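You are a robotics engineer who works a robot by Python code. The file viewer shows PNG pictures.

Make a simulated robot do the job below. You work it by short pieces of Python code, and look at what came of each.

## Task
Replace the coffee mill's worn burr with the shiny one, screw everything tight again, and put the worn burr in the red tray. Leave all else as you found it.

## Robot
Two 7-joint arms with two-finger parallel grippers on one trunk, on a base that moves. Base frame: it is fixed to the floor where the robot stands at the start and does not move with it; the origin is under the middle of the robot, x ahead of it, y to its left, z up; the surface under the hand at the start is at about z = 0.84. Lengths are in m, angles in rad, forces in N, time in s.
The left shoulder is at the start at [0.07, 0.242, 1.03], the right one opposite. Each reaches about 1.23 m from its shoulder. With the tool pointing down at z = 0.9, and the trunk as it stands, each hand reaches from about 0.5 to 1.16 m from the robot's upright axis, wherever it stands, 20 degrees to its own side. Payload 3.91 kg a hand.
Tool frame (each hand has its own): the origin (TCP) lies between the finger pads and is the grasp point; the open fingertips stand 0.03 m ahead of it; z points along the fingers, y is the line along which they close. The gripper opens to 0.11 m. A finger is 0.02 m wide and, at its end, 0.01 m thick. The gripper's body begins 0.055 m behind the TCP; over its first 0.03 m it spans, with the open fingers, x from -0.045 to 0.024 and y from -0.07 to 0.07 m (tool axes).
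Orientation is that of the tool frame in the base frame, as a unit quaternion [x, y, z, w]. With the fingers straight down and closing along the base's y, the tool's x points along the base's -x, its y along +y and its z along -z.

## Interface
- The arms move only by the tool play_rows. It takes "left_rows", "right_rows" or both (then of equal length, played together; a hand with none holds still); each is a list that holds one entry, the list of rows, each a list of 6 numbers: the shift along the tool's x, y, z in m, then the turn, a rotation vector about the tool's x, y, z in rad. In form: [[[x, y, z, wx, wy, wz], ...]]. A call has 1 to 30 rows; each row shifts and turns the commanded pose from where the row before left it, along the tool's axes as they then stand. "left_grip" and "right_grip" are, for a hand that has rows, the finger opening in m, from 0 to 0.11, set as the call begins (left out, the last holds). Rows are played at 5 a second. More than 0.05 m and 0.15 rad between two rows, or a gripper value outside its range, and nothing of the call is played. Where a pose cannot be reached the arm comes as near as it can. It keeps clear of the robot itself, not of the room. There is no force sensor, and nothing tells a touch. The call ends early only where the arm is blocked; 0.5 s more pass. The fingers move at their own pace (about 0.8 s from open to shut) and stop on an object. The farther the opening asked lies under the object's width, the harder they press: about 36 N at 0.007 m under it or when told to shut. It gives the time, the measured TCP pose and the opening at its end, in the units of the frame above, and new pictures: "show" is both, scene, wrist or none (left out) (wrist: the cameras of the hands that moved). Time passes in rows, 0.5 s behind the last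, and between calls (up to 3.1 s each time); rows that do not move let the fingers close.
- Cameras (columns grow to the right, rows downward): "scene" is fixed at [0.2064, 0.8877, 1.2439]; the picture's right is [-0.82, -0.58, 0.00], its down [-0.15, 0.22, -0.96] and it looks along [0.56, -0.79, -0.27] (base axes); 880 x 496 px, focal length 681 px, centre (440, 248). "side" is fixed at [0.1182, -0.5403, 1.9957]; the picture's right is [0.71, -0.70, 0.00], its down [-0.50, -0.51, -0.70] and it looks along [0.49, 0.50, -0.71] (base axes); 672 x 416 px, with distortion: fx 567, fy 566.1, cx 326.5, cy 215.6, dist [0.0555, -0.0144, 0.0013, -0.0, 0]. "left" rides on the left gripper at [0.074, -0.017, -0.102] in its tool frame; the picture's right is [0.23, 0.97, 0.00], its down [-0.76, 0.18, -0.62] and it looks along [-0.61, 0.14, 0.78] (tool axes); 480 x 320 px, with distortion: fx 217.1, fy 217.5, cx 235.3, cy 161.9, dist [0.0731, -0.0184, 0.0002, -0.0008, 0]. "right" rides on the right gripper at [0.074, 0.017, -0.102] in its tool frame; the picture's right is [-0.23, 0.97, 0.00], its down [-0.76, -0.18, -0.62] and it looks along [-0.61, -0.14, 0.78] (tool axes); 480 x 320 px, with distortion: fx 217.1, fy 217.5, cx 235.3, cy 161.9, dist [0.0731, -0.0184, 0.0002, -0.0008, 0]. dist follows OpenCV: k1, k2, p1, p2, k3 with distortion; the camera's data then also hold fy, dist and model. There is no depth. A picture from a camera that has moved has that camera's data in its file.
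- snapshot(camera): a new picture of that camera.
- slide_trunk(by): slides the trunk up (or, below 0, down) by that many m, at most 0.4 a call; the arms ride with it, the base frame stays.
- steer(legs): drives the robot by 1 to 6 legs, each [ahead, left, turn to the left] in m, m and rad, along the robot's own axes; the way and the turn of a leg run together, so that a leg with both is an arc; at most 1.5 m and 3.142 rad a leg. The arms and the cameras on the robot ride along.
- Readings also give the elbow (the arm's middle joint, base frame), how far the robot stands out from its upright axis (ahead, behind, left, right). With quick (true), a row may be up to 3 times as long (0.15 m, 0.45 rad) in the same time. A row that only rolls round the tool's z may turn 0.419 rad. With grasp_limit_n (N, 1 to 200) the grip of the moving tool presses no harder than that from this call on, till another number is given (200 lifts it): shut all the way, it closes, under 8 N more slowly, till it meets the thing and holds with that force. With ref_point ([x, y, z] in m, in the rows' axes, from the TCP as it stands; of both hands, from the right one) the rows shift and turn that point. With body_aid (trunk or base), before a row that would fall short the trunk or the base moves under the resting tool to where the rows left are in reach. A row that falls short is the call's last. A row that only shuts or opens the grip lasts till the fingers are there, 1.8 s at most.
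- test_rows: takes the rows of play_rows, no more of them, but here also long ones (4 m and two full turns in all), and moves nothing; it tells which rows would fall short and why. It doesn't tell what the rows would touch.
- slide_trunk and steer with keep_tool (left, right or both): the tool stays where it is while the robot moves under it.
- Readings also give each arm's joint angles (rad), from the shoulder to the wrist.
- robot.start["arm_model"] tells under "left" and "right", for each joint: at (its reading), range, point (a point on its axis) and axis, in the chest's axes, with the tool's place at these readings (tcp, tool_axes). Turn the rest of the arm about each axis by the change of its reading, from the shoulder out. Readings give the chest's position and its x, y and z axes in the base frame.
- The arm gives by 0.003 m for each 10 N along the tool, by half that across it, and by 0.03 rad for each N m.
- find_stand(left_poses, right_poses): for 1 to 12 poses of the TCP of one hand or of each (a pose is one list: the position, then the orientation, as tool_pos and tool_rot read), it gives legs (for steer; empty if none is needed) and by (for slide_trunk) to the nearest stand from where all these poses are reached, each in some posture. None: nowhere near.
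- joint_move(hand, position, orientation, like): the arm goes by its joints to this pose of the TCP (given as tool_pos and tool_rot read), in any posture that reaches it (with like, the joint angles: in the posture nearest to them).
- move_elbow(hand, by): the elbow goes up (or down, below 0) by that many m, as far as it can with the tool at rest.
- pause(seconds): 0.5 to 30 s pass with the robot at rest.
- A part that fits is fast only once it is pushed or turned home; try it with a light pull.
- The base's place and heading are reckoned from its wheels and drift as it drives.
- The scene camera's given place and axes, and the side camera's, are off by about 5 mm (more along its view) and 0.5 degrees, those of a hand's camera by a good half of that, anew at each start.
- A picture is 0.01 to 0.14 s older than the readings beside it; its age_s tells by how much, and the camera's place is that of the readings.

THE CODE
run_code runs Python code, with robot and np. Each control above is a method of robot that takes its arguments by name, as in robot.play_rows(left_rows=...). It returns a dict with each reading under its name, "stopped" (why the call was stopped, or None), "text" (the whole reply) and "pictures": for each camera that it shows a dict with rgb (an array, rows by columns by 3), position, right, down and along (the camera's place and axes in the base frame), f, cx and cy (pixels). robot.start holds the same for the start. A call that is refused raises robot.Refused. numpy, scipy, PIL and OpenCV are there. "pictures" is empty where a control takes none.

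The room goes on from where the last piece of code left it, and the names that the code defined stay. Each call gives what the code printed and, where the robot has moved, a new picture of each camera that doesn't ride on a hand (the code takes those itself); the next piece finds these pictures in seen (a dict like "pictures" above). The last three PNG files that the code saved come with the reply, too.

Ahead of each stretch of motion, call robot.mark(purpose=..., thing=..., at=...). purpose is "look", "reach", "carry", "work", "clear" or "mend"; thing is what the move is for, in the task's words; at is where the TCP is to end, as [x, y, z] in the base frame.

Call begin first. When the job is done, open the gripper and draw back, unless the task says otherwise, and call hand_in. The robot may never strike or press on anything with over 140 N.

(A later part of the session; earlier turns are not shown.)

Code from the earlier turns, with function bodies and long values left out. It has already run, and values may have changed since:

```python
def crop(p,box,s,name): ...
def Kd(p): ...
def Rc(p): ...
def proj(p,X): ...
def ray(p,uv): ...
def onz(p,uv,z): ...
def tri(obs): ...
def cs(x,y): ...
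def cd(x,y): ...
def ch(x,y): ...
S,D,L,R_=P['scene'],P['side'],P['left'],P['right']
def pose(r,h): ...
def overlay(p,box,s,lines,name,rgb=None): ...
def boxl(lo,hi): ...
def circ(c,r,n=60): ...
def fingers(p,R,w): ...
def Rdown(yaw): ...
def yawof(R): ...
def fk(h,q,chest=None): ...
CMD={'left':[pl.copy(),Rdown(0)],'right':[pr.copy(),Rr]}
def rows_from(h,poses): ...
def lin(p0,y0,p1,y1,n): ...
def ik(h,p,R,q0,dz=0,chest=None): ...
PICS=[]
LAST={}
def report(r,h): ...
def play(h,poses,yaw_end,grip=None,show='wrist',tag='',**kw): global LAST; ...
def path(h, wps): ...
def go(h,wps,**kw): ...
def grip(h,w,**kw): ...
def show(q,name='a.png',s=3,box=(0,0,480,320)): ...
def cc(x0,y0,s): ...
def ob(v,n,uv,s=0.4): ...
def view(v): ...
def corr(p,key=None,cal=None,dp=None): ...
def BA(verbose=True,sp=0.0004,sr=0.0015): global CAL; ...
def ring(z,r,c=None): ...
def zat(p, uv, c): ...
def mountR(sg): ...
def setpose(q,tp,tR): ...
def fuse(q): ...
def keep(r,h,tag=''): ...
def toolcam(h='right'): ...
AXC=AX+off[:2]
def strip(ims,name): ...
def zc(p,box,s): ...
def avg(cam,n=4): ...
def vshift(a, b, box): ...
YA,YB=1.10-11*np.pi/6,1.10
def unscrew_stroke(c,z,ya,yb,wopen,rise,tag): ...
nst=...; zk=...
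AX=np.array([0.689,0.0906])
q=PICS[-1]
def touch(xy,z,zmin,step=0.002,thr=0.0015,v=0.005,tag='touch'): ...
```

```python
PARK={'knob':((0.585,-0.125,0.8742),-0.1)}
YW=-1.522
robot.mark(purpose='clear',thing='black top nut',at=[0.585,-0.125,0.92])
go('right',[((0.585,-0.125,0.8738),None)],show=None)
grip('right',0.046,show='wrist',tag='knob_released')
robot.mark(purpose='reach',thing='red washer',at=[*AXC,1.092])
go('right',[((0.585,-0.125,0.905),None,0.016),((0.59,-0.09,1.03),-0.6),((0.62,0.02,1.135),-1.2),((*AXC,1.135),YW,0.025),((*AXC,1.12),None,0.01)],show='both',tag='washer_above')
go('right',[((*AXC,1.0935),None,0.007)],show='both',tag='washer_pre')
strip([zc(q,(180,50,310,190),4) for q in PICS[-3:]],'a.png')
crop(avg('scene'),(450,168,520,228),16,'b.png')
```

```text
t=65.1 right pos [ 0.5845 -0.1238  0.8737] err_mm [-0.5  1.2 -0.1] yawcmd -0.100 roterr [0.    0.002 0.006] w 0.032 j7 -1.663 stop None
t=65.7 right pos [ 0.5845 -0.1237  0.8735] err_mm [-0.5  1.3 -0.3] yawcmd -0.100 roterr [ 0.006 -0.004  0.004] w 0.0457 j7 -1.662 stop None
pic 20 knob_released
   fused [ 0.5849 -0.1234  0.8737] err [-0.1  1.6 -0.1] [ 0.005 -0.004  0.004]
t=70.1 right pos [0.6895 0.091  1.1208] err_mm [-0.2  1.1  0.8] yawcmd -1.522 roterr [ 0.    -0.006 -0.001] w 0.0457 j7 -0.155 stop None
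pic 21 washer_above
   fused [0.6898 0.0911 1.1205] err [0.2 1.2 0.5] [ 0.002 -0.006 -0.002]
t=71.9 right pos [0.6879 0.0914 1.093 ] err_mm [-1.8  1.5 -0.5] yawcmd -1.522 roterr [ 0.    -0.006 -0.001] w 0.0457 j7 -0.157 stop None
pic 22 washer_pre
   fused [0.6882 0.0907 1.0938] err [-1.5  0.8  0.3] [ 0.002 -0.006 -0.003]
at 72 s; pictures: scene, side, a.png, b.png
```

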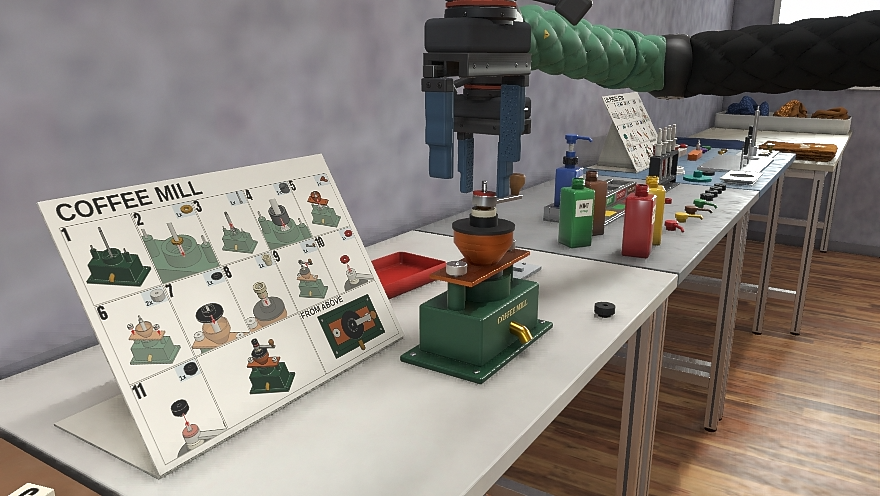

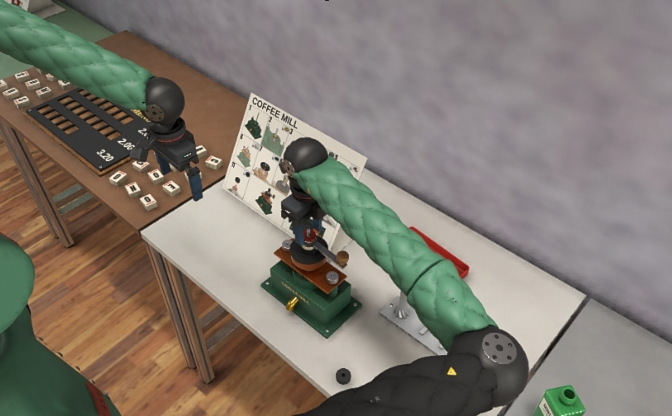

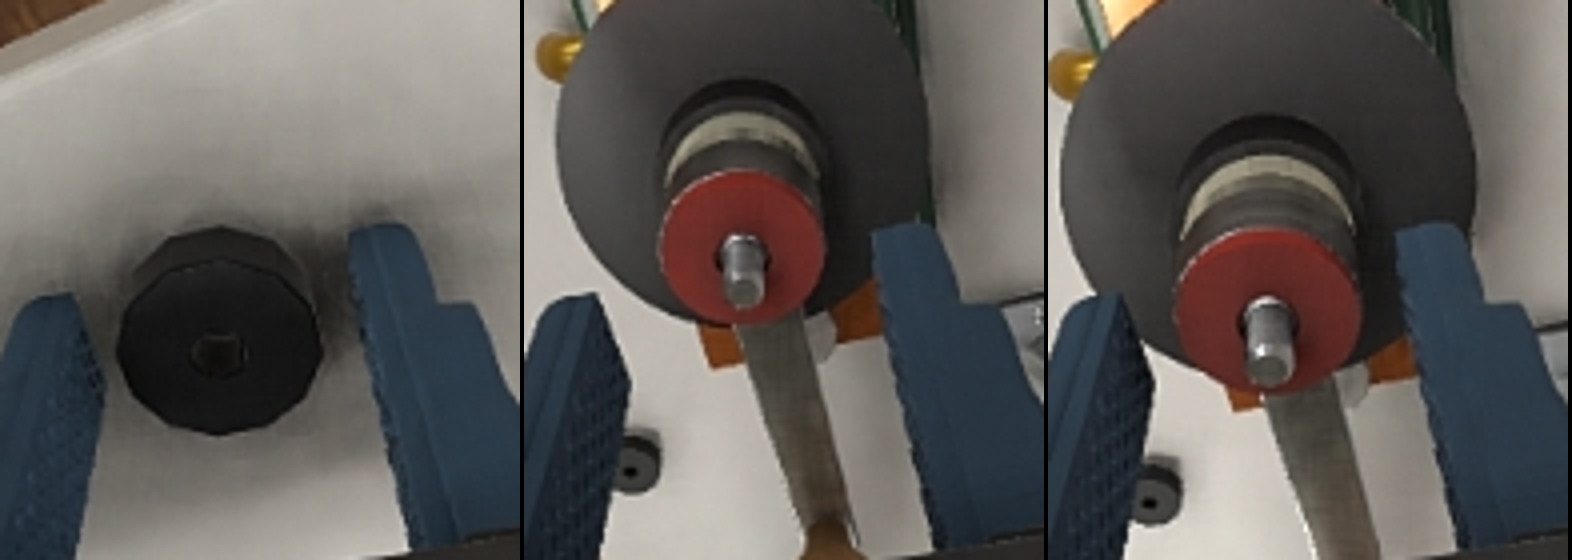

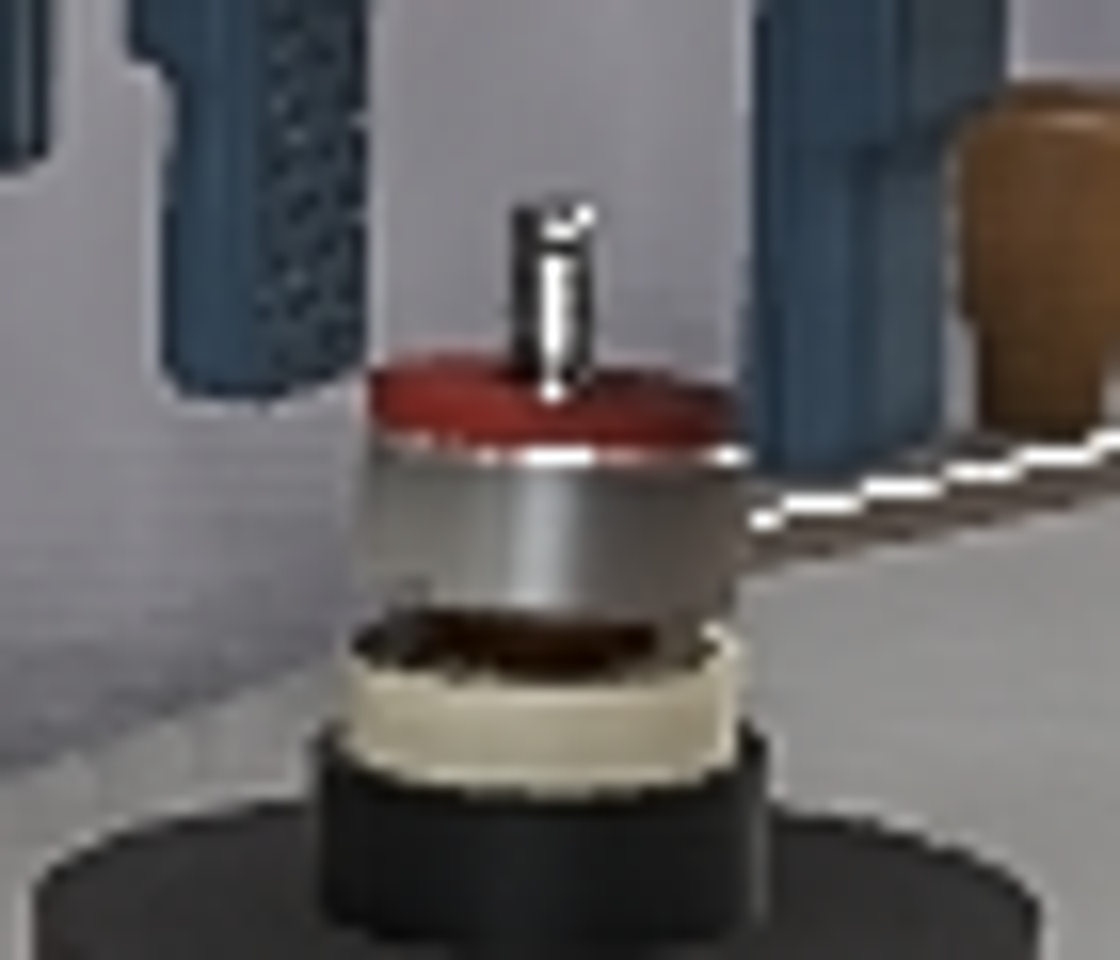

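```python
Sc=corr(S);q=PICS[-1];sa=avg('scene',6)
def tips(q):
    w=q['w']/2+.0007
    return [q['tR'].apply([[-.0095,s*w,.03],[.0095,s*w,.03],[.0095,s*(w+.009),.03],[-.0095,s*(w+.009),.03],[-.0095,s*w,.03]])+q['tp'] for s in(1,-1)]
overlay(Sc,(455,175,515,210),24,tips(q)+[ring(1.066,.016),ring(1.062,.016),ring(1.082,.003)],'a.png',sa['rgb'])
overlay(corr(q),(190,80,290,160),12,tips(q)+[ring(1.066,.016),ring(1.062,.016),ring(1.082,.003),ring(1.066,.005)],'b.png')
q=PICS[-2]
overlay(corr(q),(190,60,290,140),12,tips(q)+[ring(1.066,.016),ring(1.062,.016),ring(1.082,.003),ring(1.066,.005)],'c.png')
```

```text
at 72 s; pictures: a.png, b.png, c.png
```

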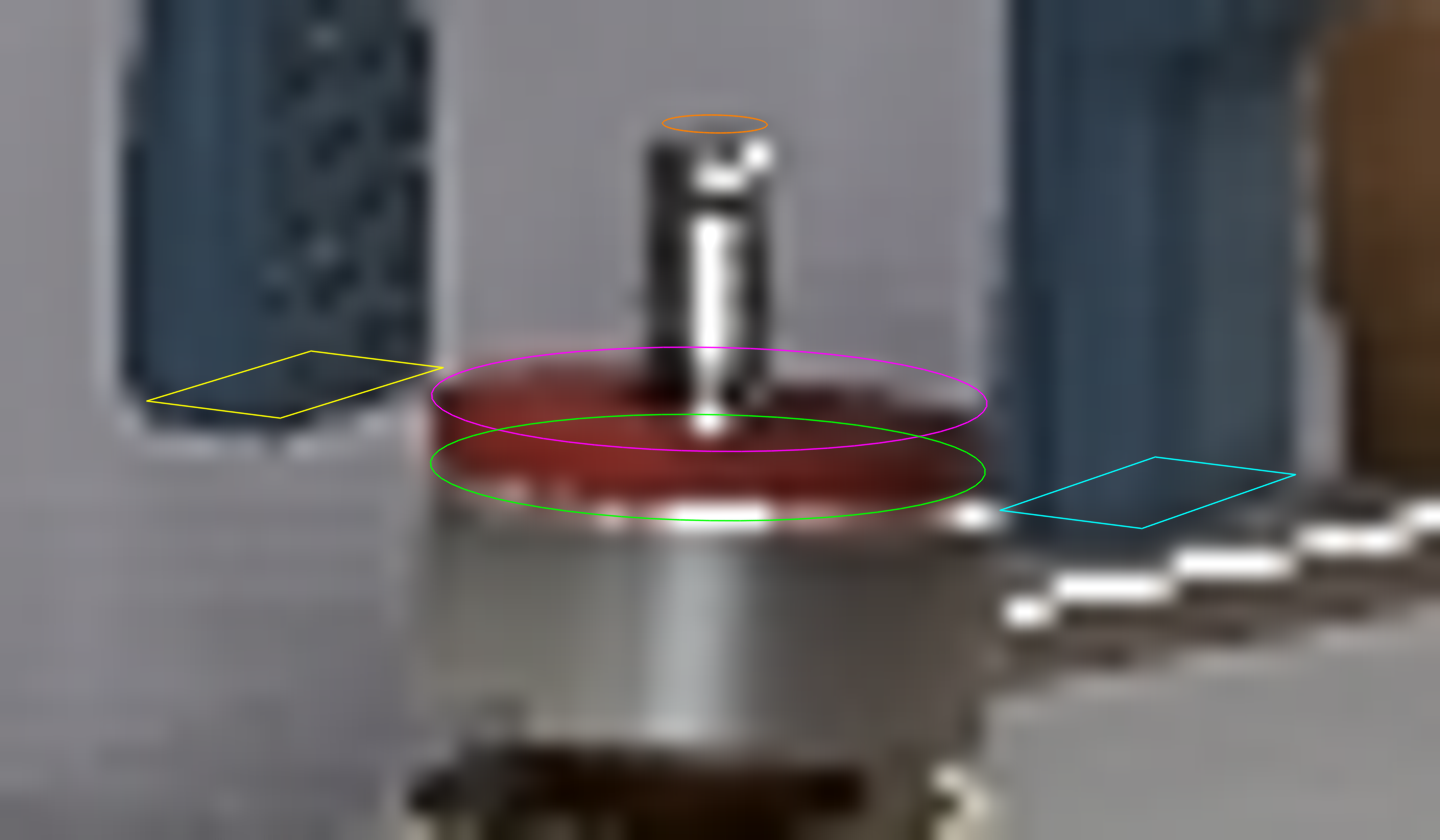

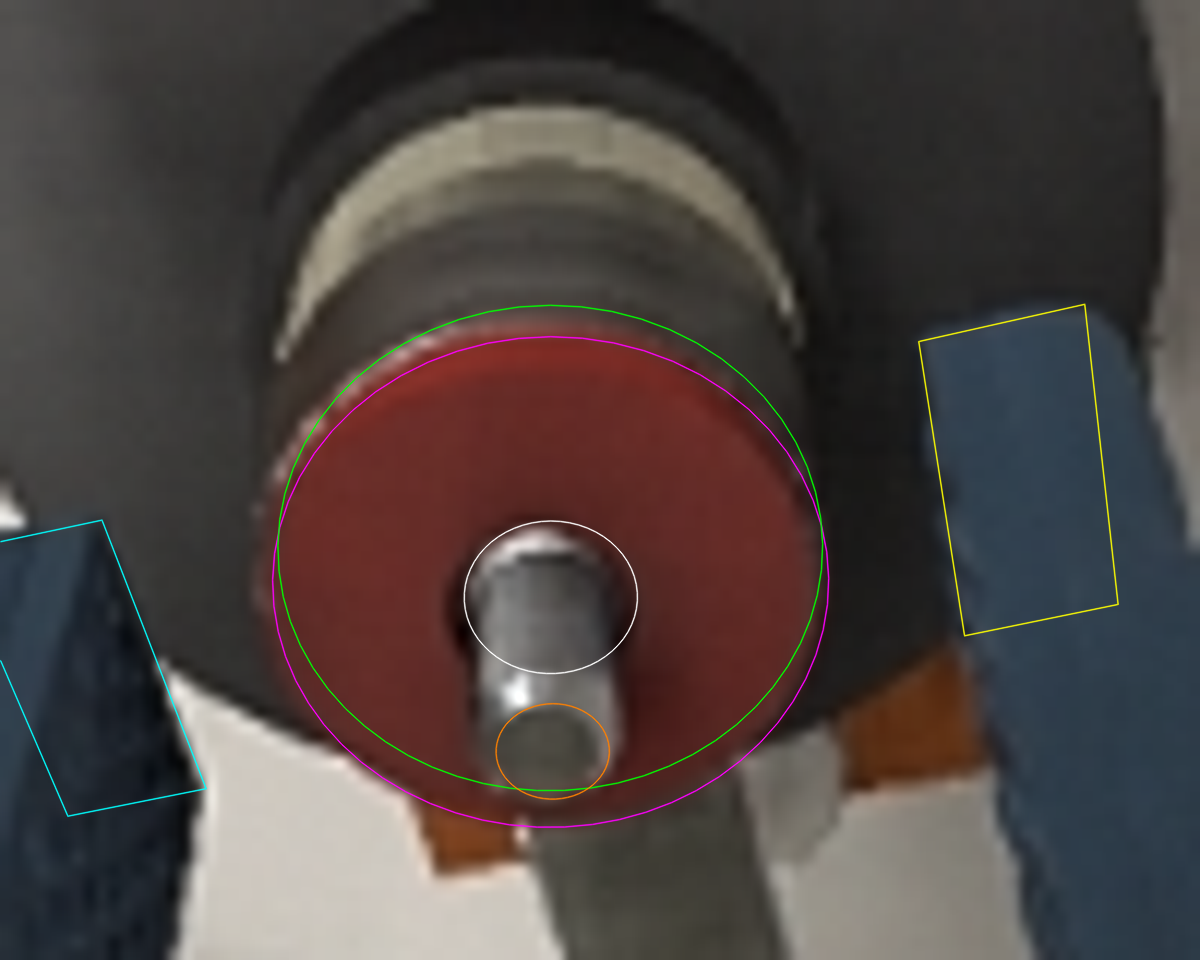

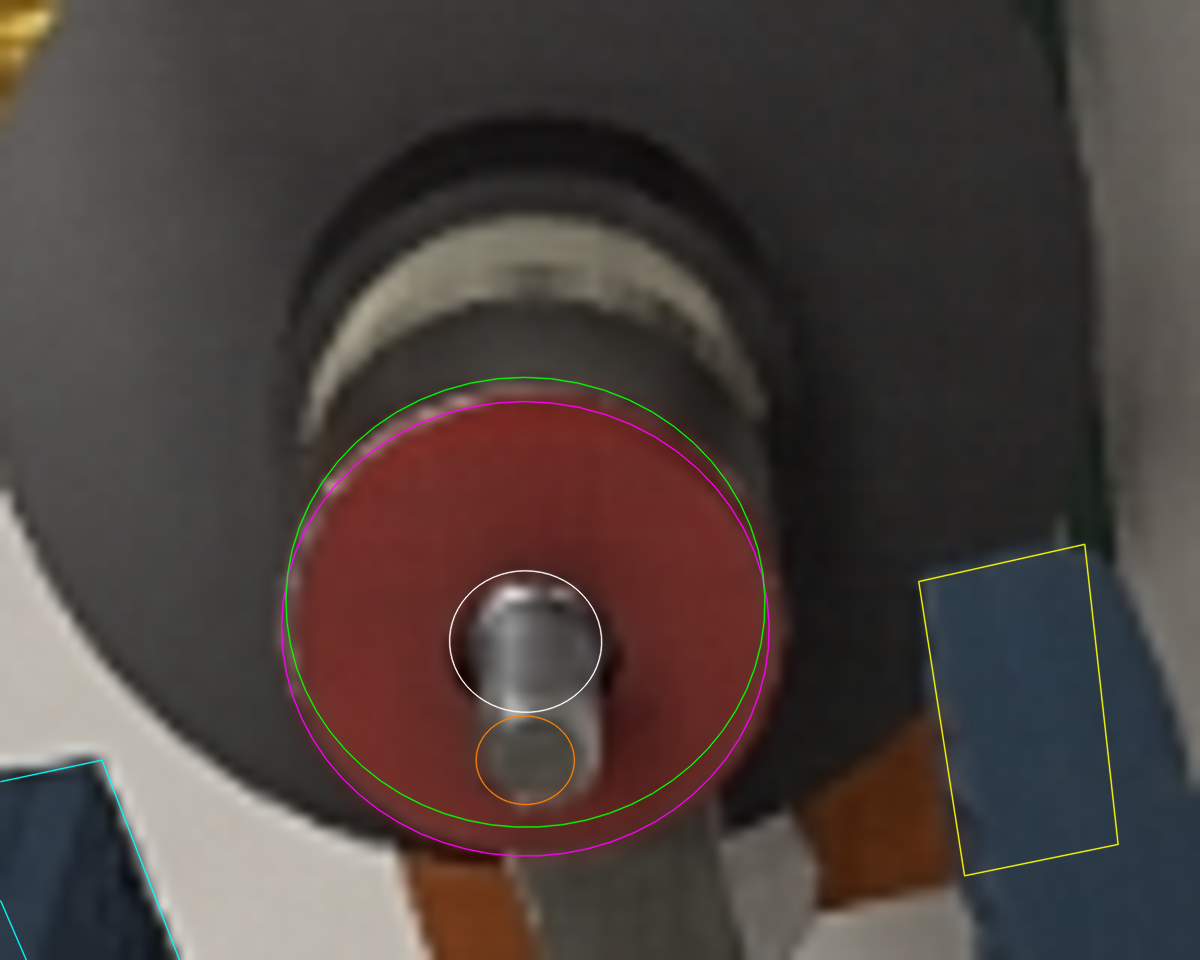

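```python
grip('right',0.0,grasp_limit_n=20,show='both',tag='washer_grip')
robot.mark(purpose='carry',thing='red washer, to the table',at=[0.585,-0.18,0.872])
go('right',[((*AXC,1.103),None,0.005)],show='both',tag='washer_lift')
strip([zc(q,(180,60,300,180),6) for q in PICS[-2:]],'a.png')
strip([zc(q['scene'],(455,165,515,215),12) for q in PICS[-2:]],'b.png')
```

```text
t=73.6 right pos [0.6882 0.0909 1.0938] err_mm [-1.5  1.   0.3] yawcmd -1.522 roterr [-0.003 -0.    -0.001] w 0.0303 j7 -0.159 stop None
pic 23 washer_grip
   fused [0.6887 0.0911 1.0933] err [-1.   1.2 -0.2] [-0.001 -0.001 -0.002]
t=74.3 right pos [0.6891 0.0896 1.1035] err_mm [-0.6 -0.3  0.5] yawcmd -1.522 roterr [-0.003 -0.    -0.001] w 0.0303 j7 -0.159 stop None
pic 24 washer_lift
   fused [0.6891 0.0895 1.1042] err [-0.6 -0.4  1.2] [-0.002 -0.    -0.002]
at 74 s; pictures: scene, side, a.png, b.png
```

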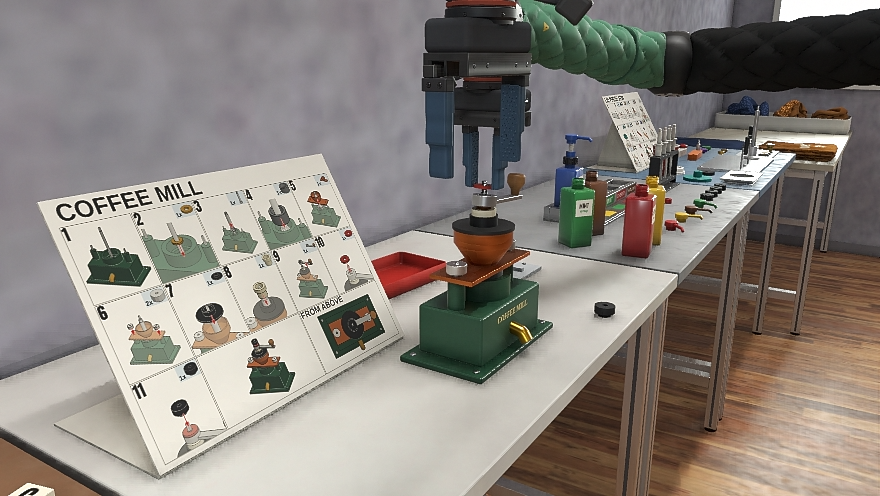

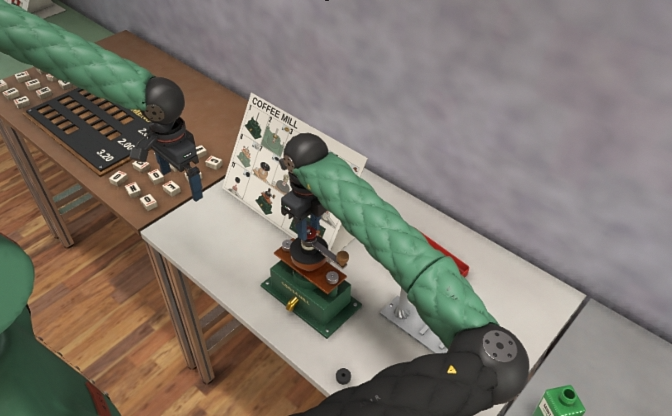

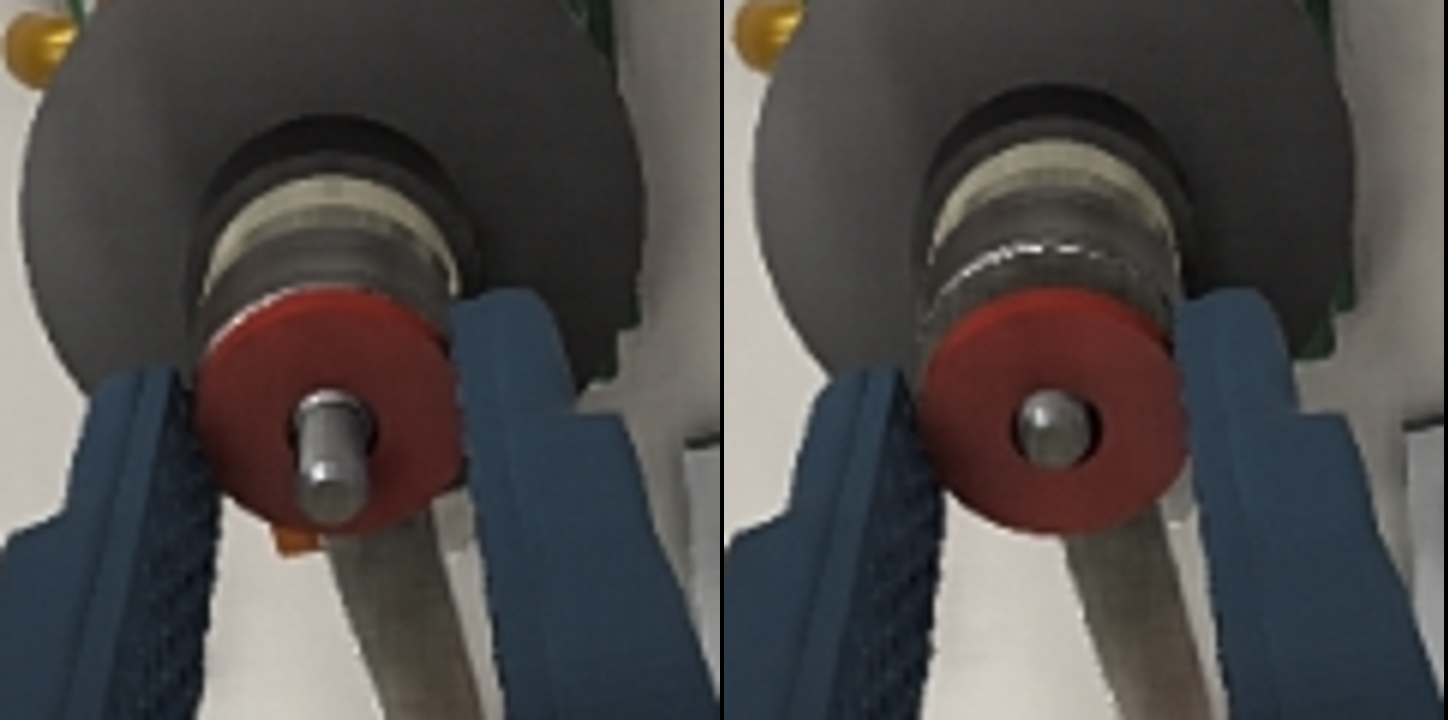

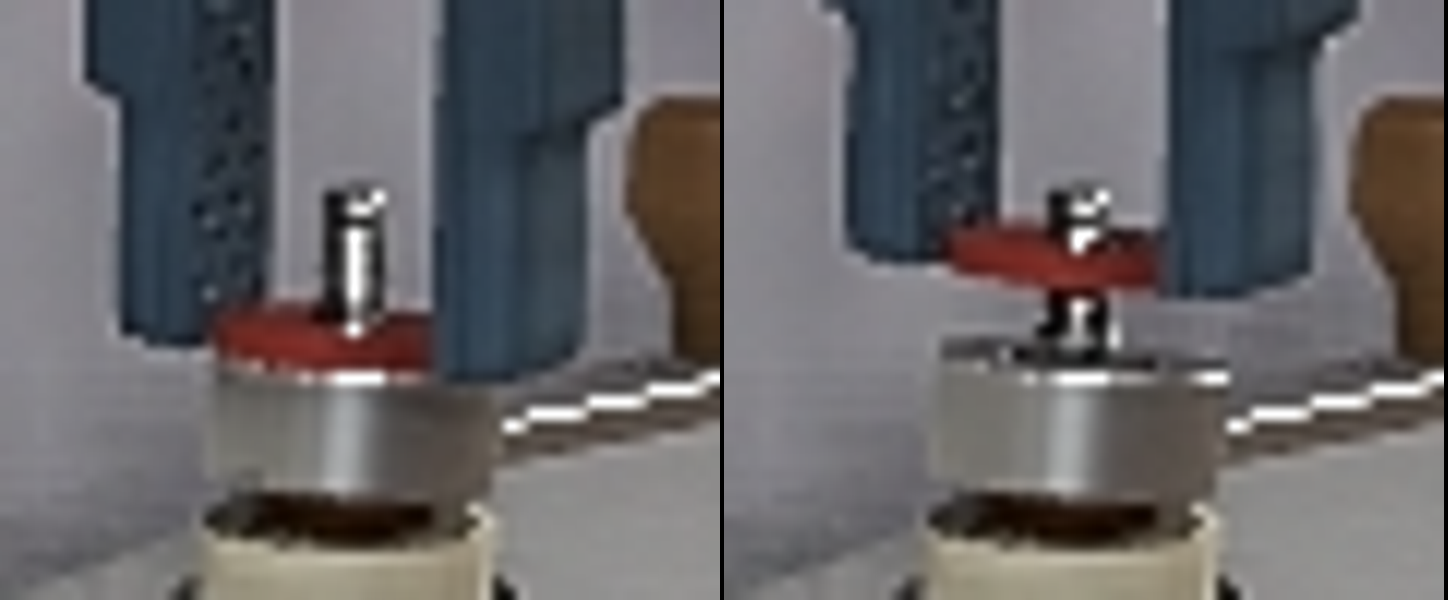

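```python
go('right',[((*AXC,1.121),None,0.009),((*AXC,1.135),None,0.015),((0.625,0.01,1.135),None),((0.59,-0.13,1.02),None),((0.585,-0.185,0.92),None,0.03),((0.585,-0.185,0.882),None,0.015)],show=None)
print(touch((0.585,-0.185),0.8705,0.868,v=0.004,thr=0.0008))
show(PICS[-1],'a.png',6,(150,50,330,200));crop(PICS[-1]['scene'],(570,250,670,330),10,'b.png')
```

```text
t=78.6 right pos [ 0.5838 -0.1839  0.882 ] err_mm [-1.2  1.1  0. ] yawcmd -1.522 roterr [ 0.001 -0.001 -0.001] w 0.0007 j7 -0.335 stop None
t=79.4 right pos [ 0.5846 -0.1845  0.8698] err_mm [-0.4  0.5 -0.7] yawcmd -1.522 roterr [ 0.001  0.001 -0.001] w 0.0007 j7 -0.339 stop None
pic 25 touch
   fused [ 0.585  -0.1846  0.8704] err [-0.   0.4 -0.1] [ 0.002 -0.    -0.001]
STOPPED clock: 80.6
left_tool_pos: [0.5439, 0.3397, 1.1757]
left_tool_rot: [0.0, 1.0, 0.0, -0.001]
left_width: 0.1099
left_joint angles: [-0.349, 2.238, 0.312, 2.323, 1.983, -1.08, 0.874]
left_elbow: [0.2191, 0.659, 1.5917]
right_tool_pos: [0.5853, -0.185, 0.8693]
right_tool_rot: [0.69, 0.724, 0.0, -0.001]
right_width: 0.0
right_joint angles: [1.178, 0.915, -1.583, 2.166, -1.958, 1.438, -0.34]
right_elbow: [0.4039, -0.648, 1.1434]
right joints allow a turn about the tool's z of: [3.491, -2.618]
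trunk travel left (down, up): [-0.726, 0.214]
robot x, y, heading: [0.0007, -0.0005, 0.002]
stands out: [0.642, 0.27, 0.761, 0.727]
chest position: [0.0092, 0.0005, 1.2805]
chest axes: [[1.0, 0.0, -0.0073], [0.0, 1.0, -0.0006], [0.0073, 0.0006, 1.0]]
stopped in row 1 (right hand): the arm was blocked; the commanded pose is now the measured one
t=80.6 right pos [ 0.5853 -0.185   0.8693] err_mm [0.3 0.  0.8] yawcmd -1.522 roterr [ 0.001  0.001 -0.001] w 0.0 j7 -0.34 stop stopped in row 1 (right hand): the arm was blocked; the commanded pose is now the measured one
Traceback (most recent call last):
  File "code26", line 3, in <module>
    print(touch((0.585,-0.185),0.8705,0.868,v=0.004,thr=0.0008))
          ~~~~~^^^^^^^^^^^^^^^^^^^^^^^^^^^^^^^^^^^^^^^^^^^^^^^^
  File "code22", line 4, in touch
    go('right',[((*xy,z),None,v)],show='both',tag=tag)
    ~~^^^^^^^^^^^^^^^^^^^^^^^^^^^^^^^^^^^^^^^^^^^^^^^^
  File "code7", line 38, in go
    ps,y=path(h,wps); return play(h,ps,y,**kw)
                             ~~~~^^^^^^^^^^^^^
  File "code7", line 25, in play
    print('STOPPED',r['text']); report(r,h); raise RuntimeError('stopped')
                                             ^^^^^^^^^^^^^^^^^^^^^^^^^^^^^
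RuntimeError: stopped
at 81 s; pictures: scene, side
```

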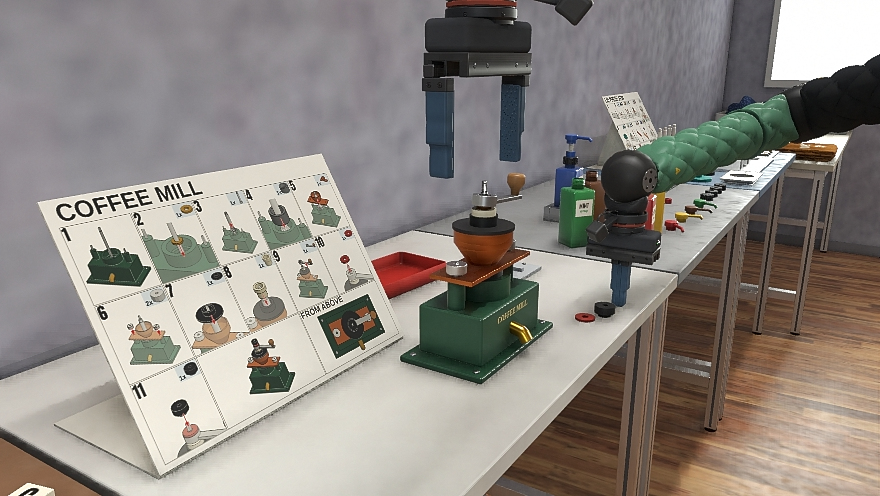

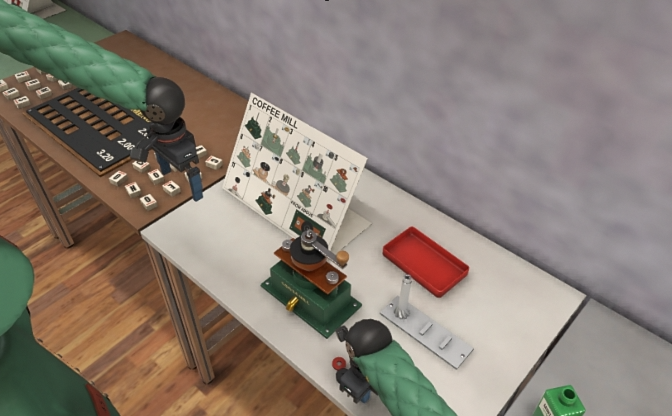

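```python
p,R=pose(LAST,'right');CMD['right']=[p,Rdown(YW)];print(p,(R*Rdown(YW).inv()).as_rotvec())
sa=avg('scene');da=avg('side')
crop(sa,(550,270,650,340),12,'a.png')
strip([zc(q,(205,100,270,160),11) for q in PICS[23:25]],'b.png')
for q in PICS[23:25]:
    im=q['rgb'].astype(float);m=np.clip((im[...,0]-im[...,1])/40,0,1);m[:100]=0;m[160:]=0;m[:,:205]=0;m[:,270:]=0
    yy,xx=np.mgrid[:320,:480];print((m*xx).sum()/m.sum(),(m*yy).sum()/m.sum(),m.sum())
show(avg('right'),'c.png')
print(onz(corr(S),(585,317),0.844),onz(corr(D),(338.5,363.5),0.844))
```

```text
[ 0.5853 -0.185   0.8693] [ 0.0014  0.0014 -0.0007]
234.50290009921392 126.69871403495382 1310.3000000000002
234.79900644232626 127.79909421243877 1424.175
[ 0.6013 -0.0845  0.844 ] [ 0.6029 -0.0936  0.844 ]
at 81 s; pictures: a.png, b.png, c.png
```

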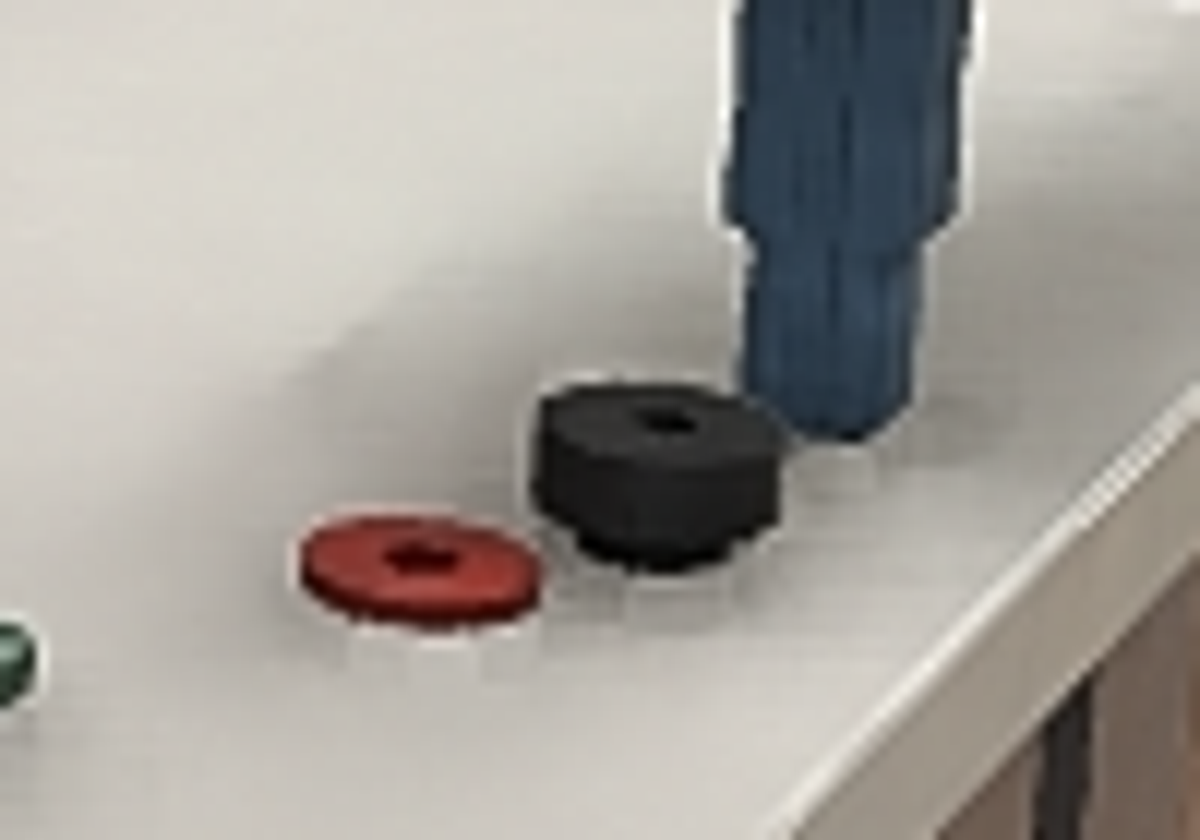

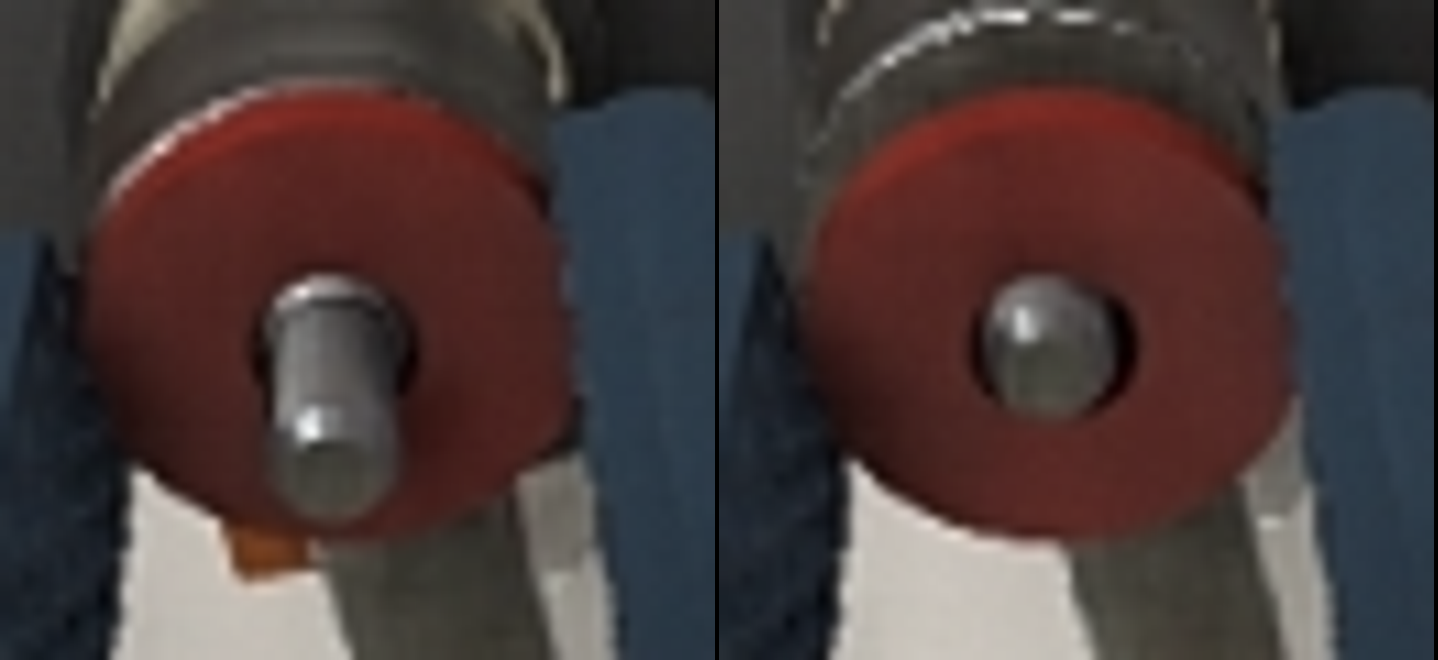

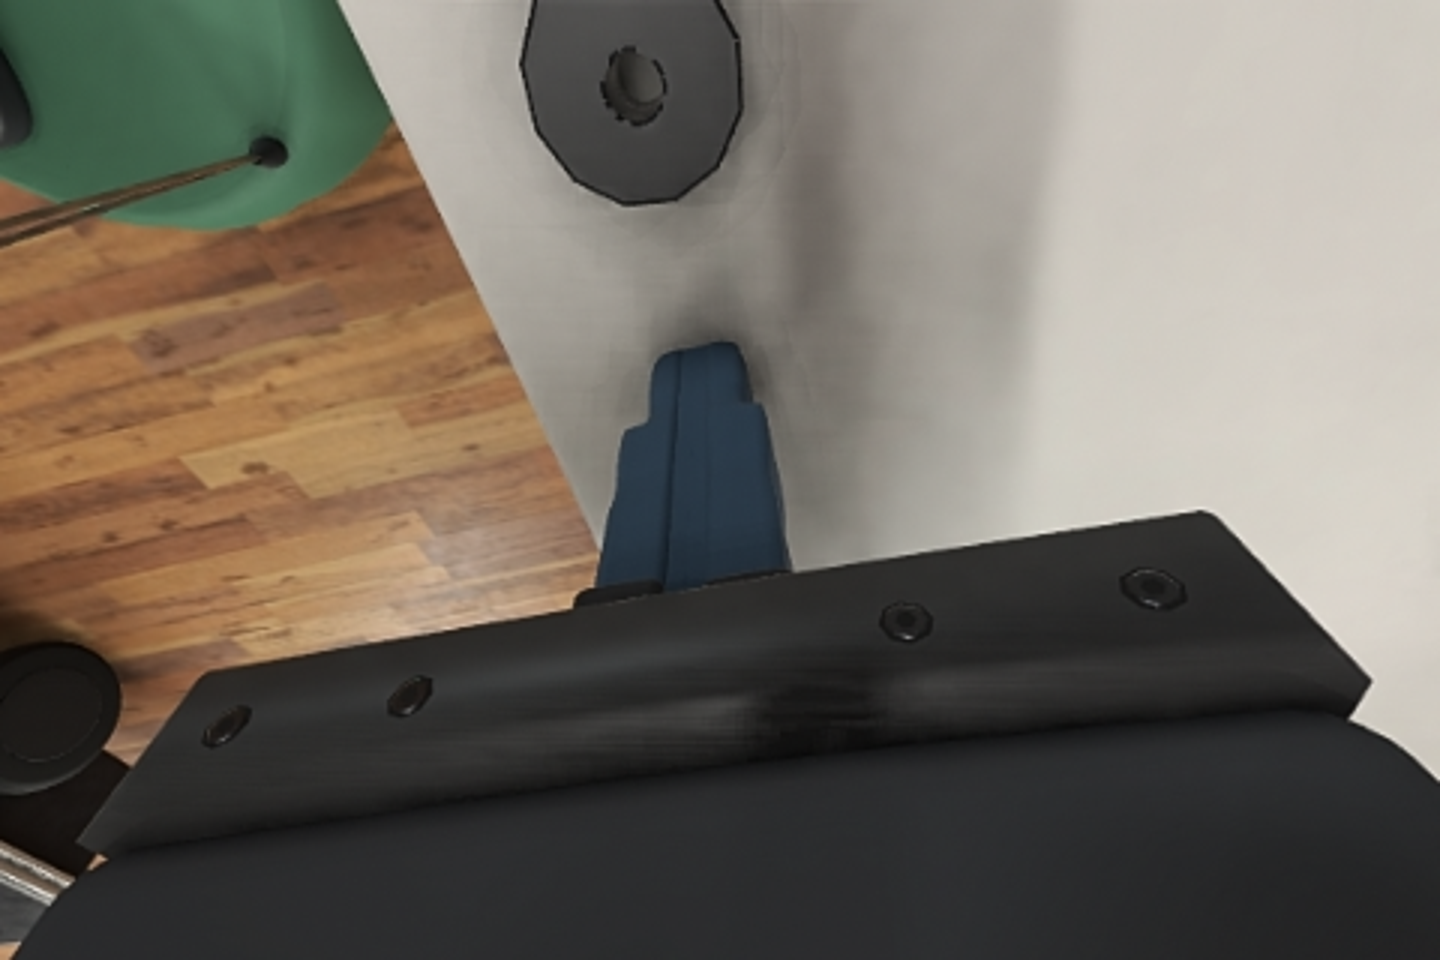

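```python
TZ=0.840
robot.mark(purpose='reach',thing='crank',at=[*AX,1.0795])
go('right',[((0.585,-0.185,0.885),None,0.008),((0.585,-0.175,0.93),None,0.025),((0.59,-0.09,1.04),None),((0.62,0.02,1.13),None),((*AXC,1.13),None,0.025),((*AXC,1.115),None,0.01)],grip=0.048,grasp_limit_n=200,show='both',tag='crank_above')
q=PICS[-1]
overlay(corr(q),(170,40,310,200),7,tips(q)+[ring(1.0612,.017),ring(1.081,.003)],'a.png')
crop(avg('scene'),(450,168,530,228),14,'b.png')
```

```text
t=84.7 right pos [0.6898 0.089  1.1173] err_mm [ 0.1 -0.9  2.3] yawcmd -1.522 roterr [-0.003 -0.    -0.001] w 0.0475 j7 -0.162 stop None
pic 26 crank_above
   fused [0.6894 0.0891 1.1174] err [-0.3 -0.8  2.4] [-0.001  0.001 -0.   ]
at 85 s; pictures: scene, side, a.png, b.png
```

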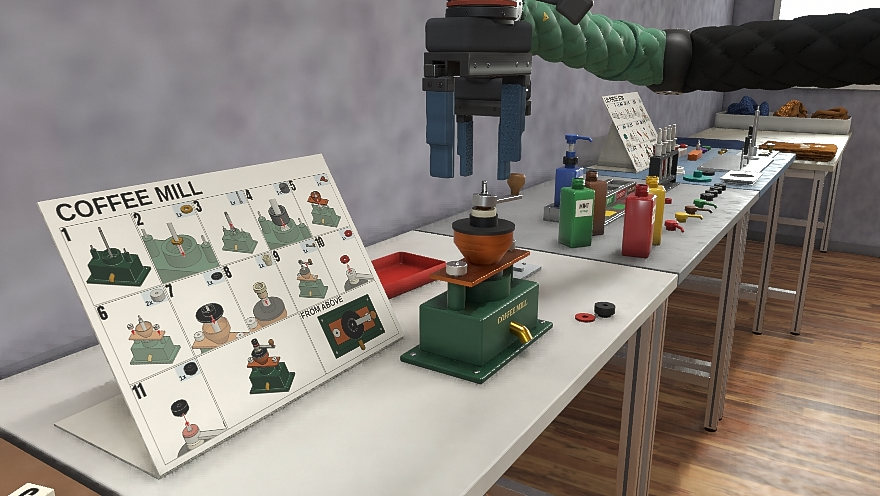

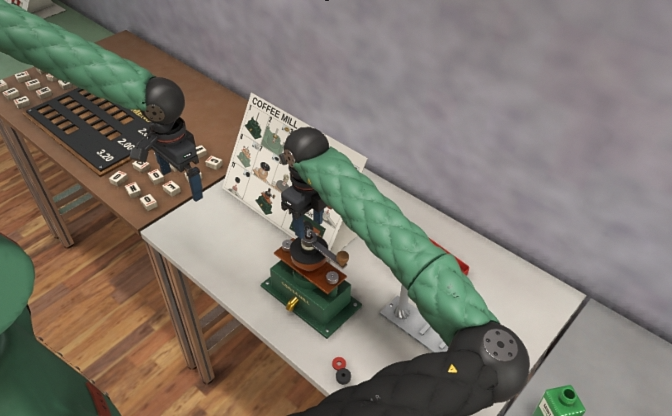

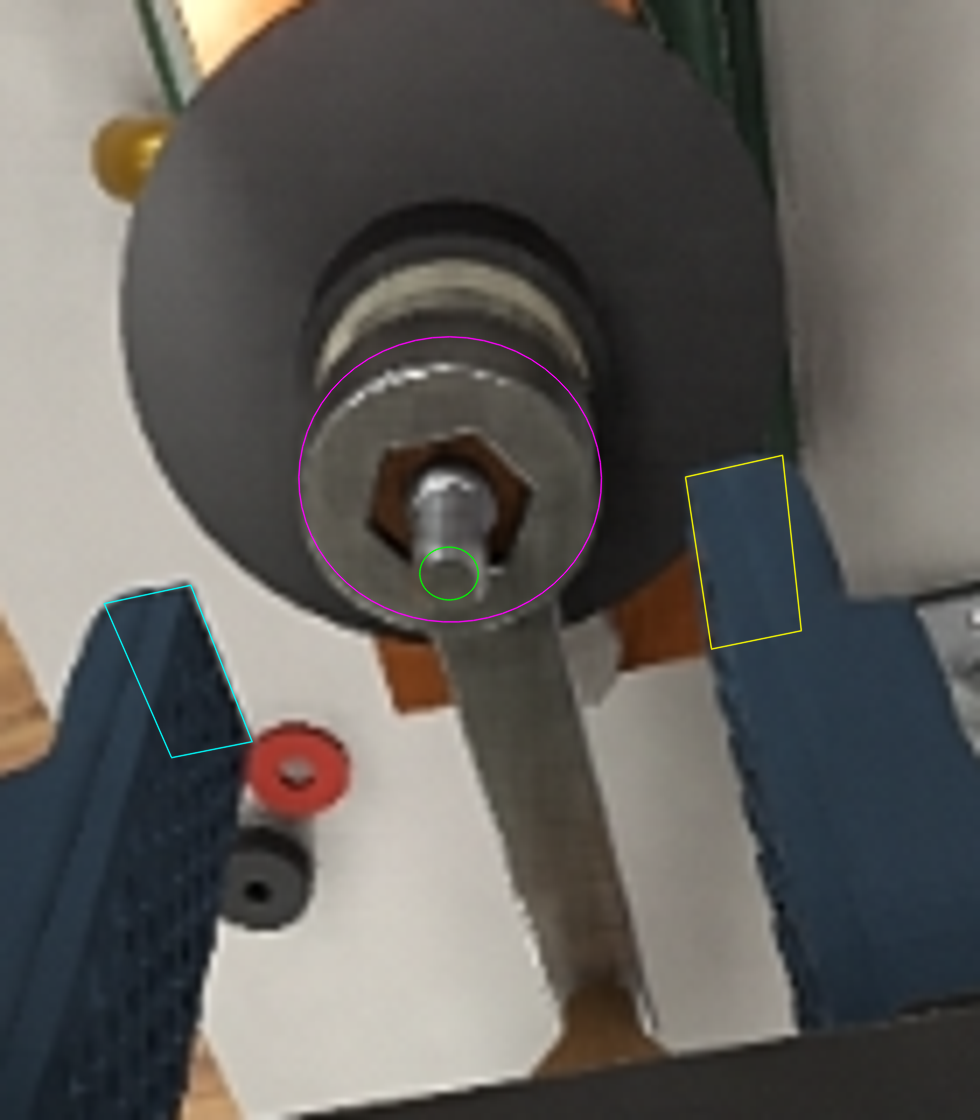

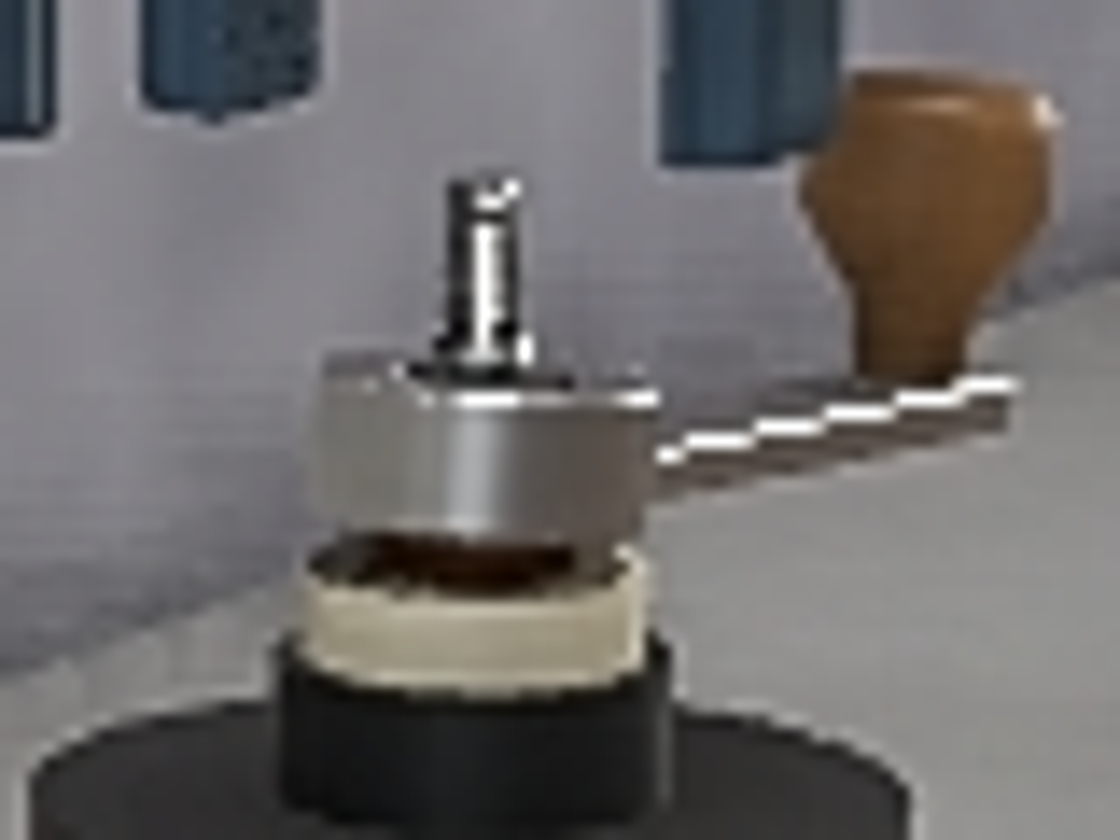

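```python
go('right',[((0.6895,0.0900,1.0790),None,0.009)],show='both',tag='crank_pre')
q=PICS[-1]
strip([zc(q,(180,60,300,190),6),zc(q['scene'],(455,165,520,230),12)],'a.png')
if q['tp'][2]>1.076:
    grip('right',0.0,show='both',tag='crank_grip');q=PICS[-1]
    strip([zc(q,(180,60,300,190),6),zc(q['scene'],(455,165,520,230),12)],'b.png')
```

```text
t=86.1 right pos [0.6903 0.0899 1.0817] err_mm [ 0.8 -0.1  2.7] yawcmd -1.522 roterr [-0.003 -0.    -0.001] w 0.0475 j7 -0.166 stop None
pic 27 crank_pre
   fused [0.6905 0.0899 1.0819] err [ 1.  -0.1  2.9] [-0.001  0.    -0.   ]
t=87.4 right pos [0.6899 0.0904 1.0814] err_mm [0.4 0.4 2.4] yawcmd -1.522 roterr [-0.003 -0.    -0.001] w 0.0333 j7 -0.168 stop None
pic 28 crank_grip
   fused [0.6902 0.0904 1.0816] err [0.7 0.4 2.6] [-0.     0.001 -0.   ]
at 87 s; pictures: scene, side, a.png, b.png
```

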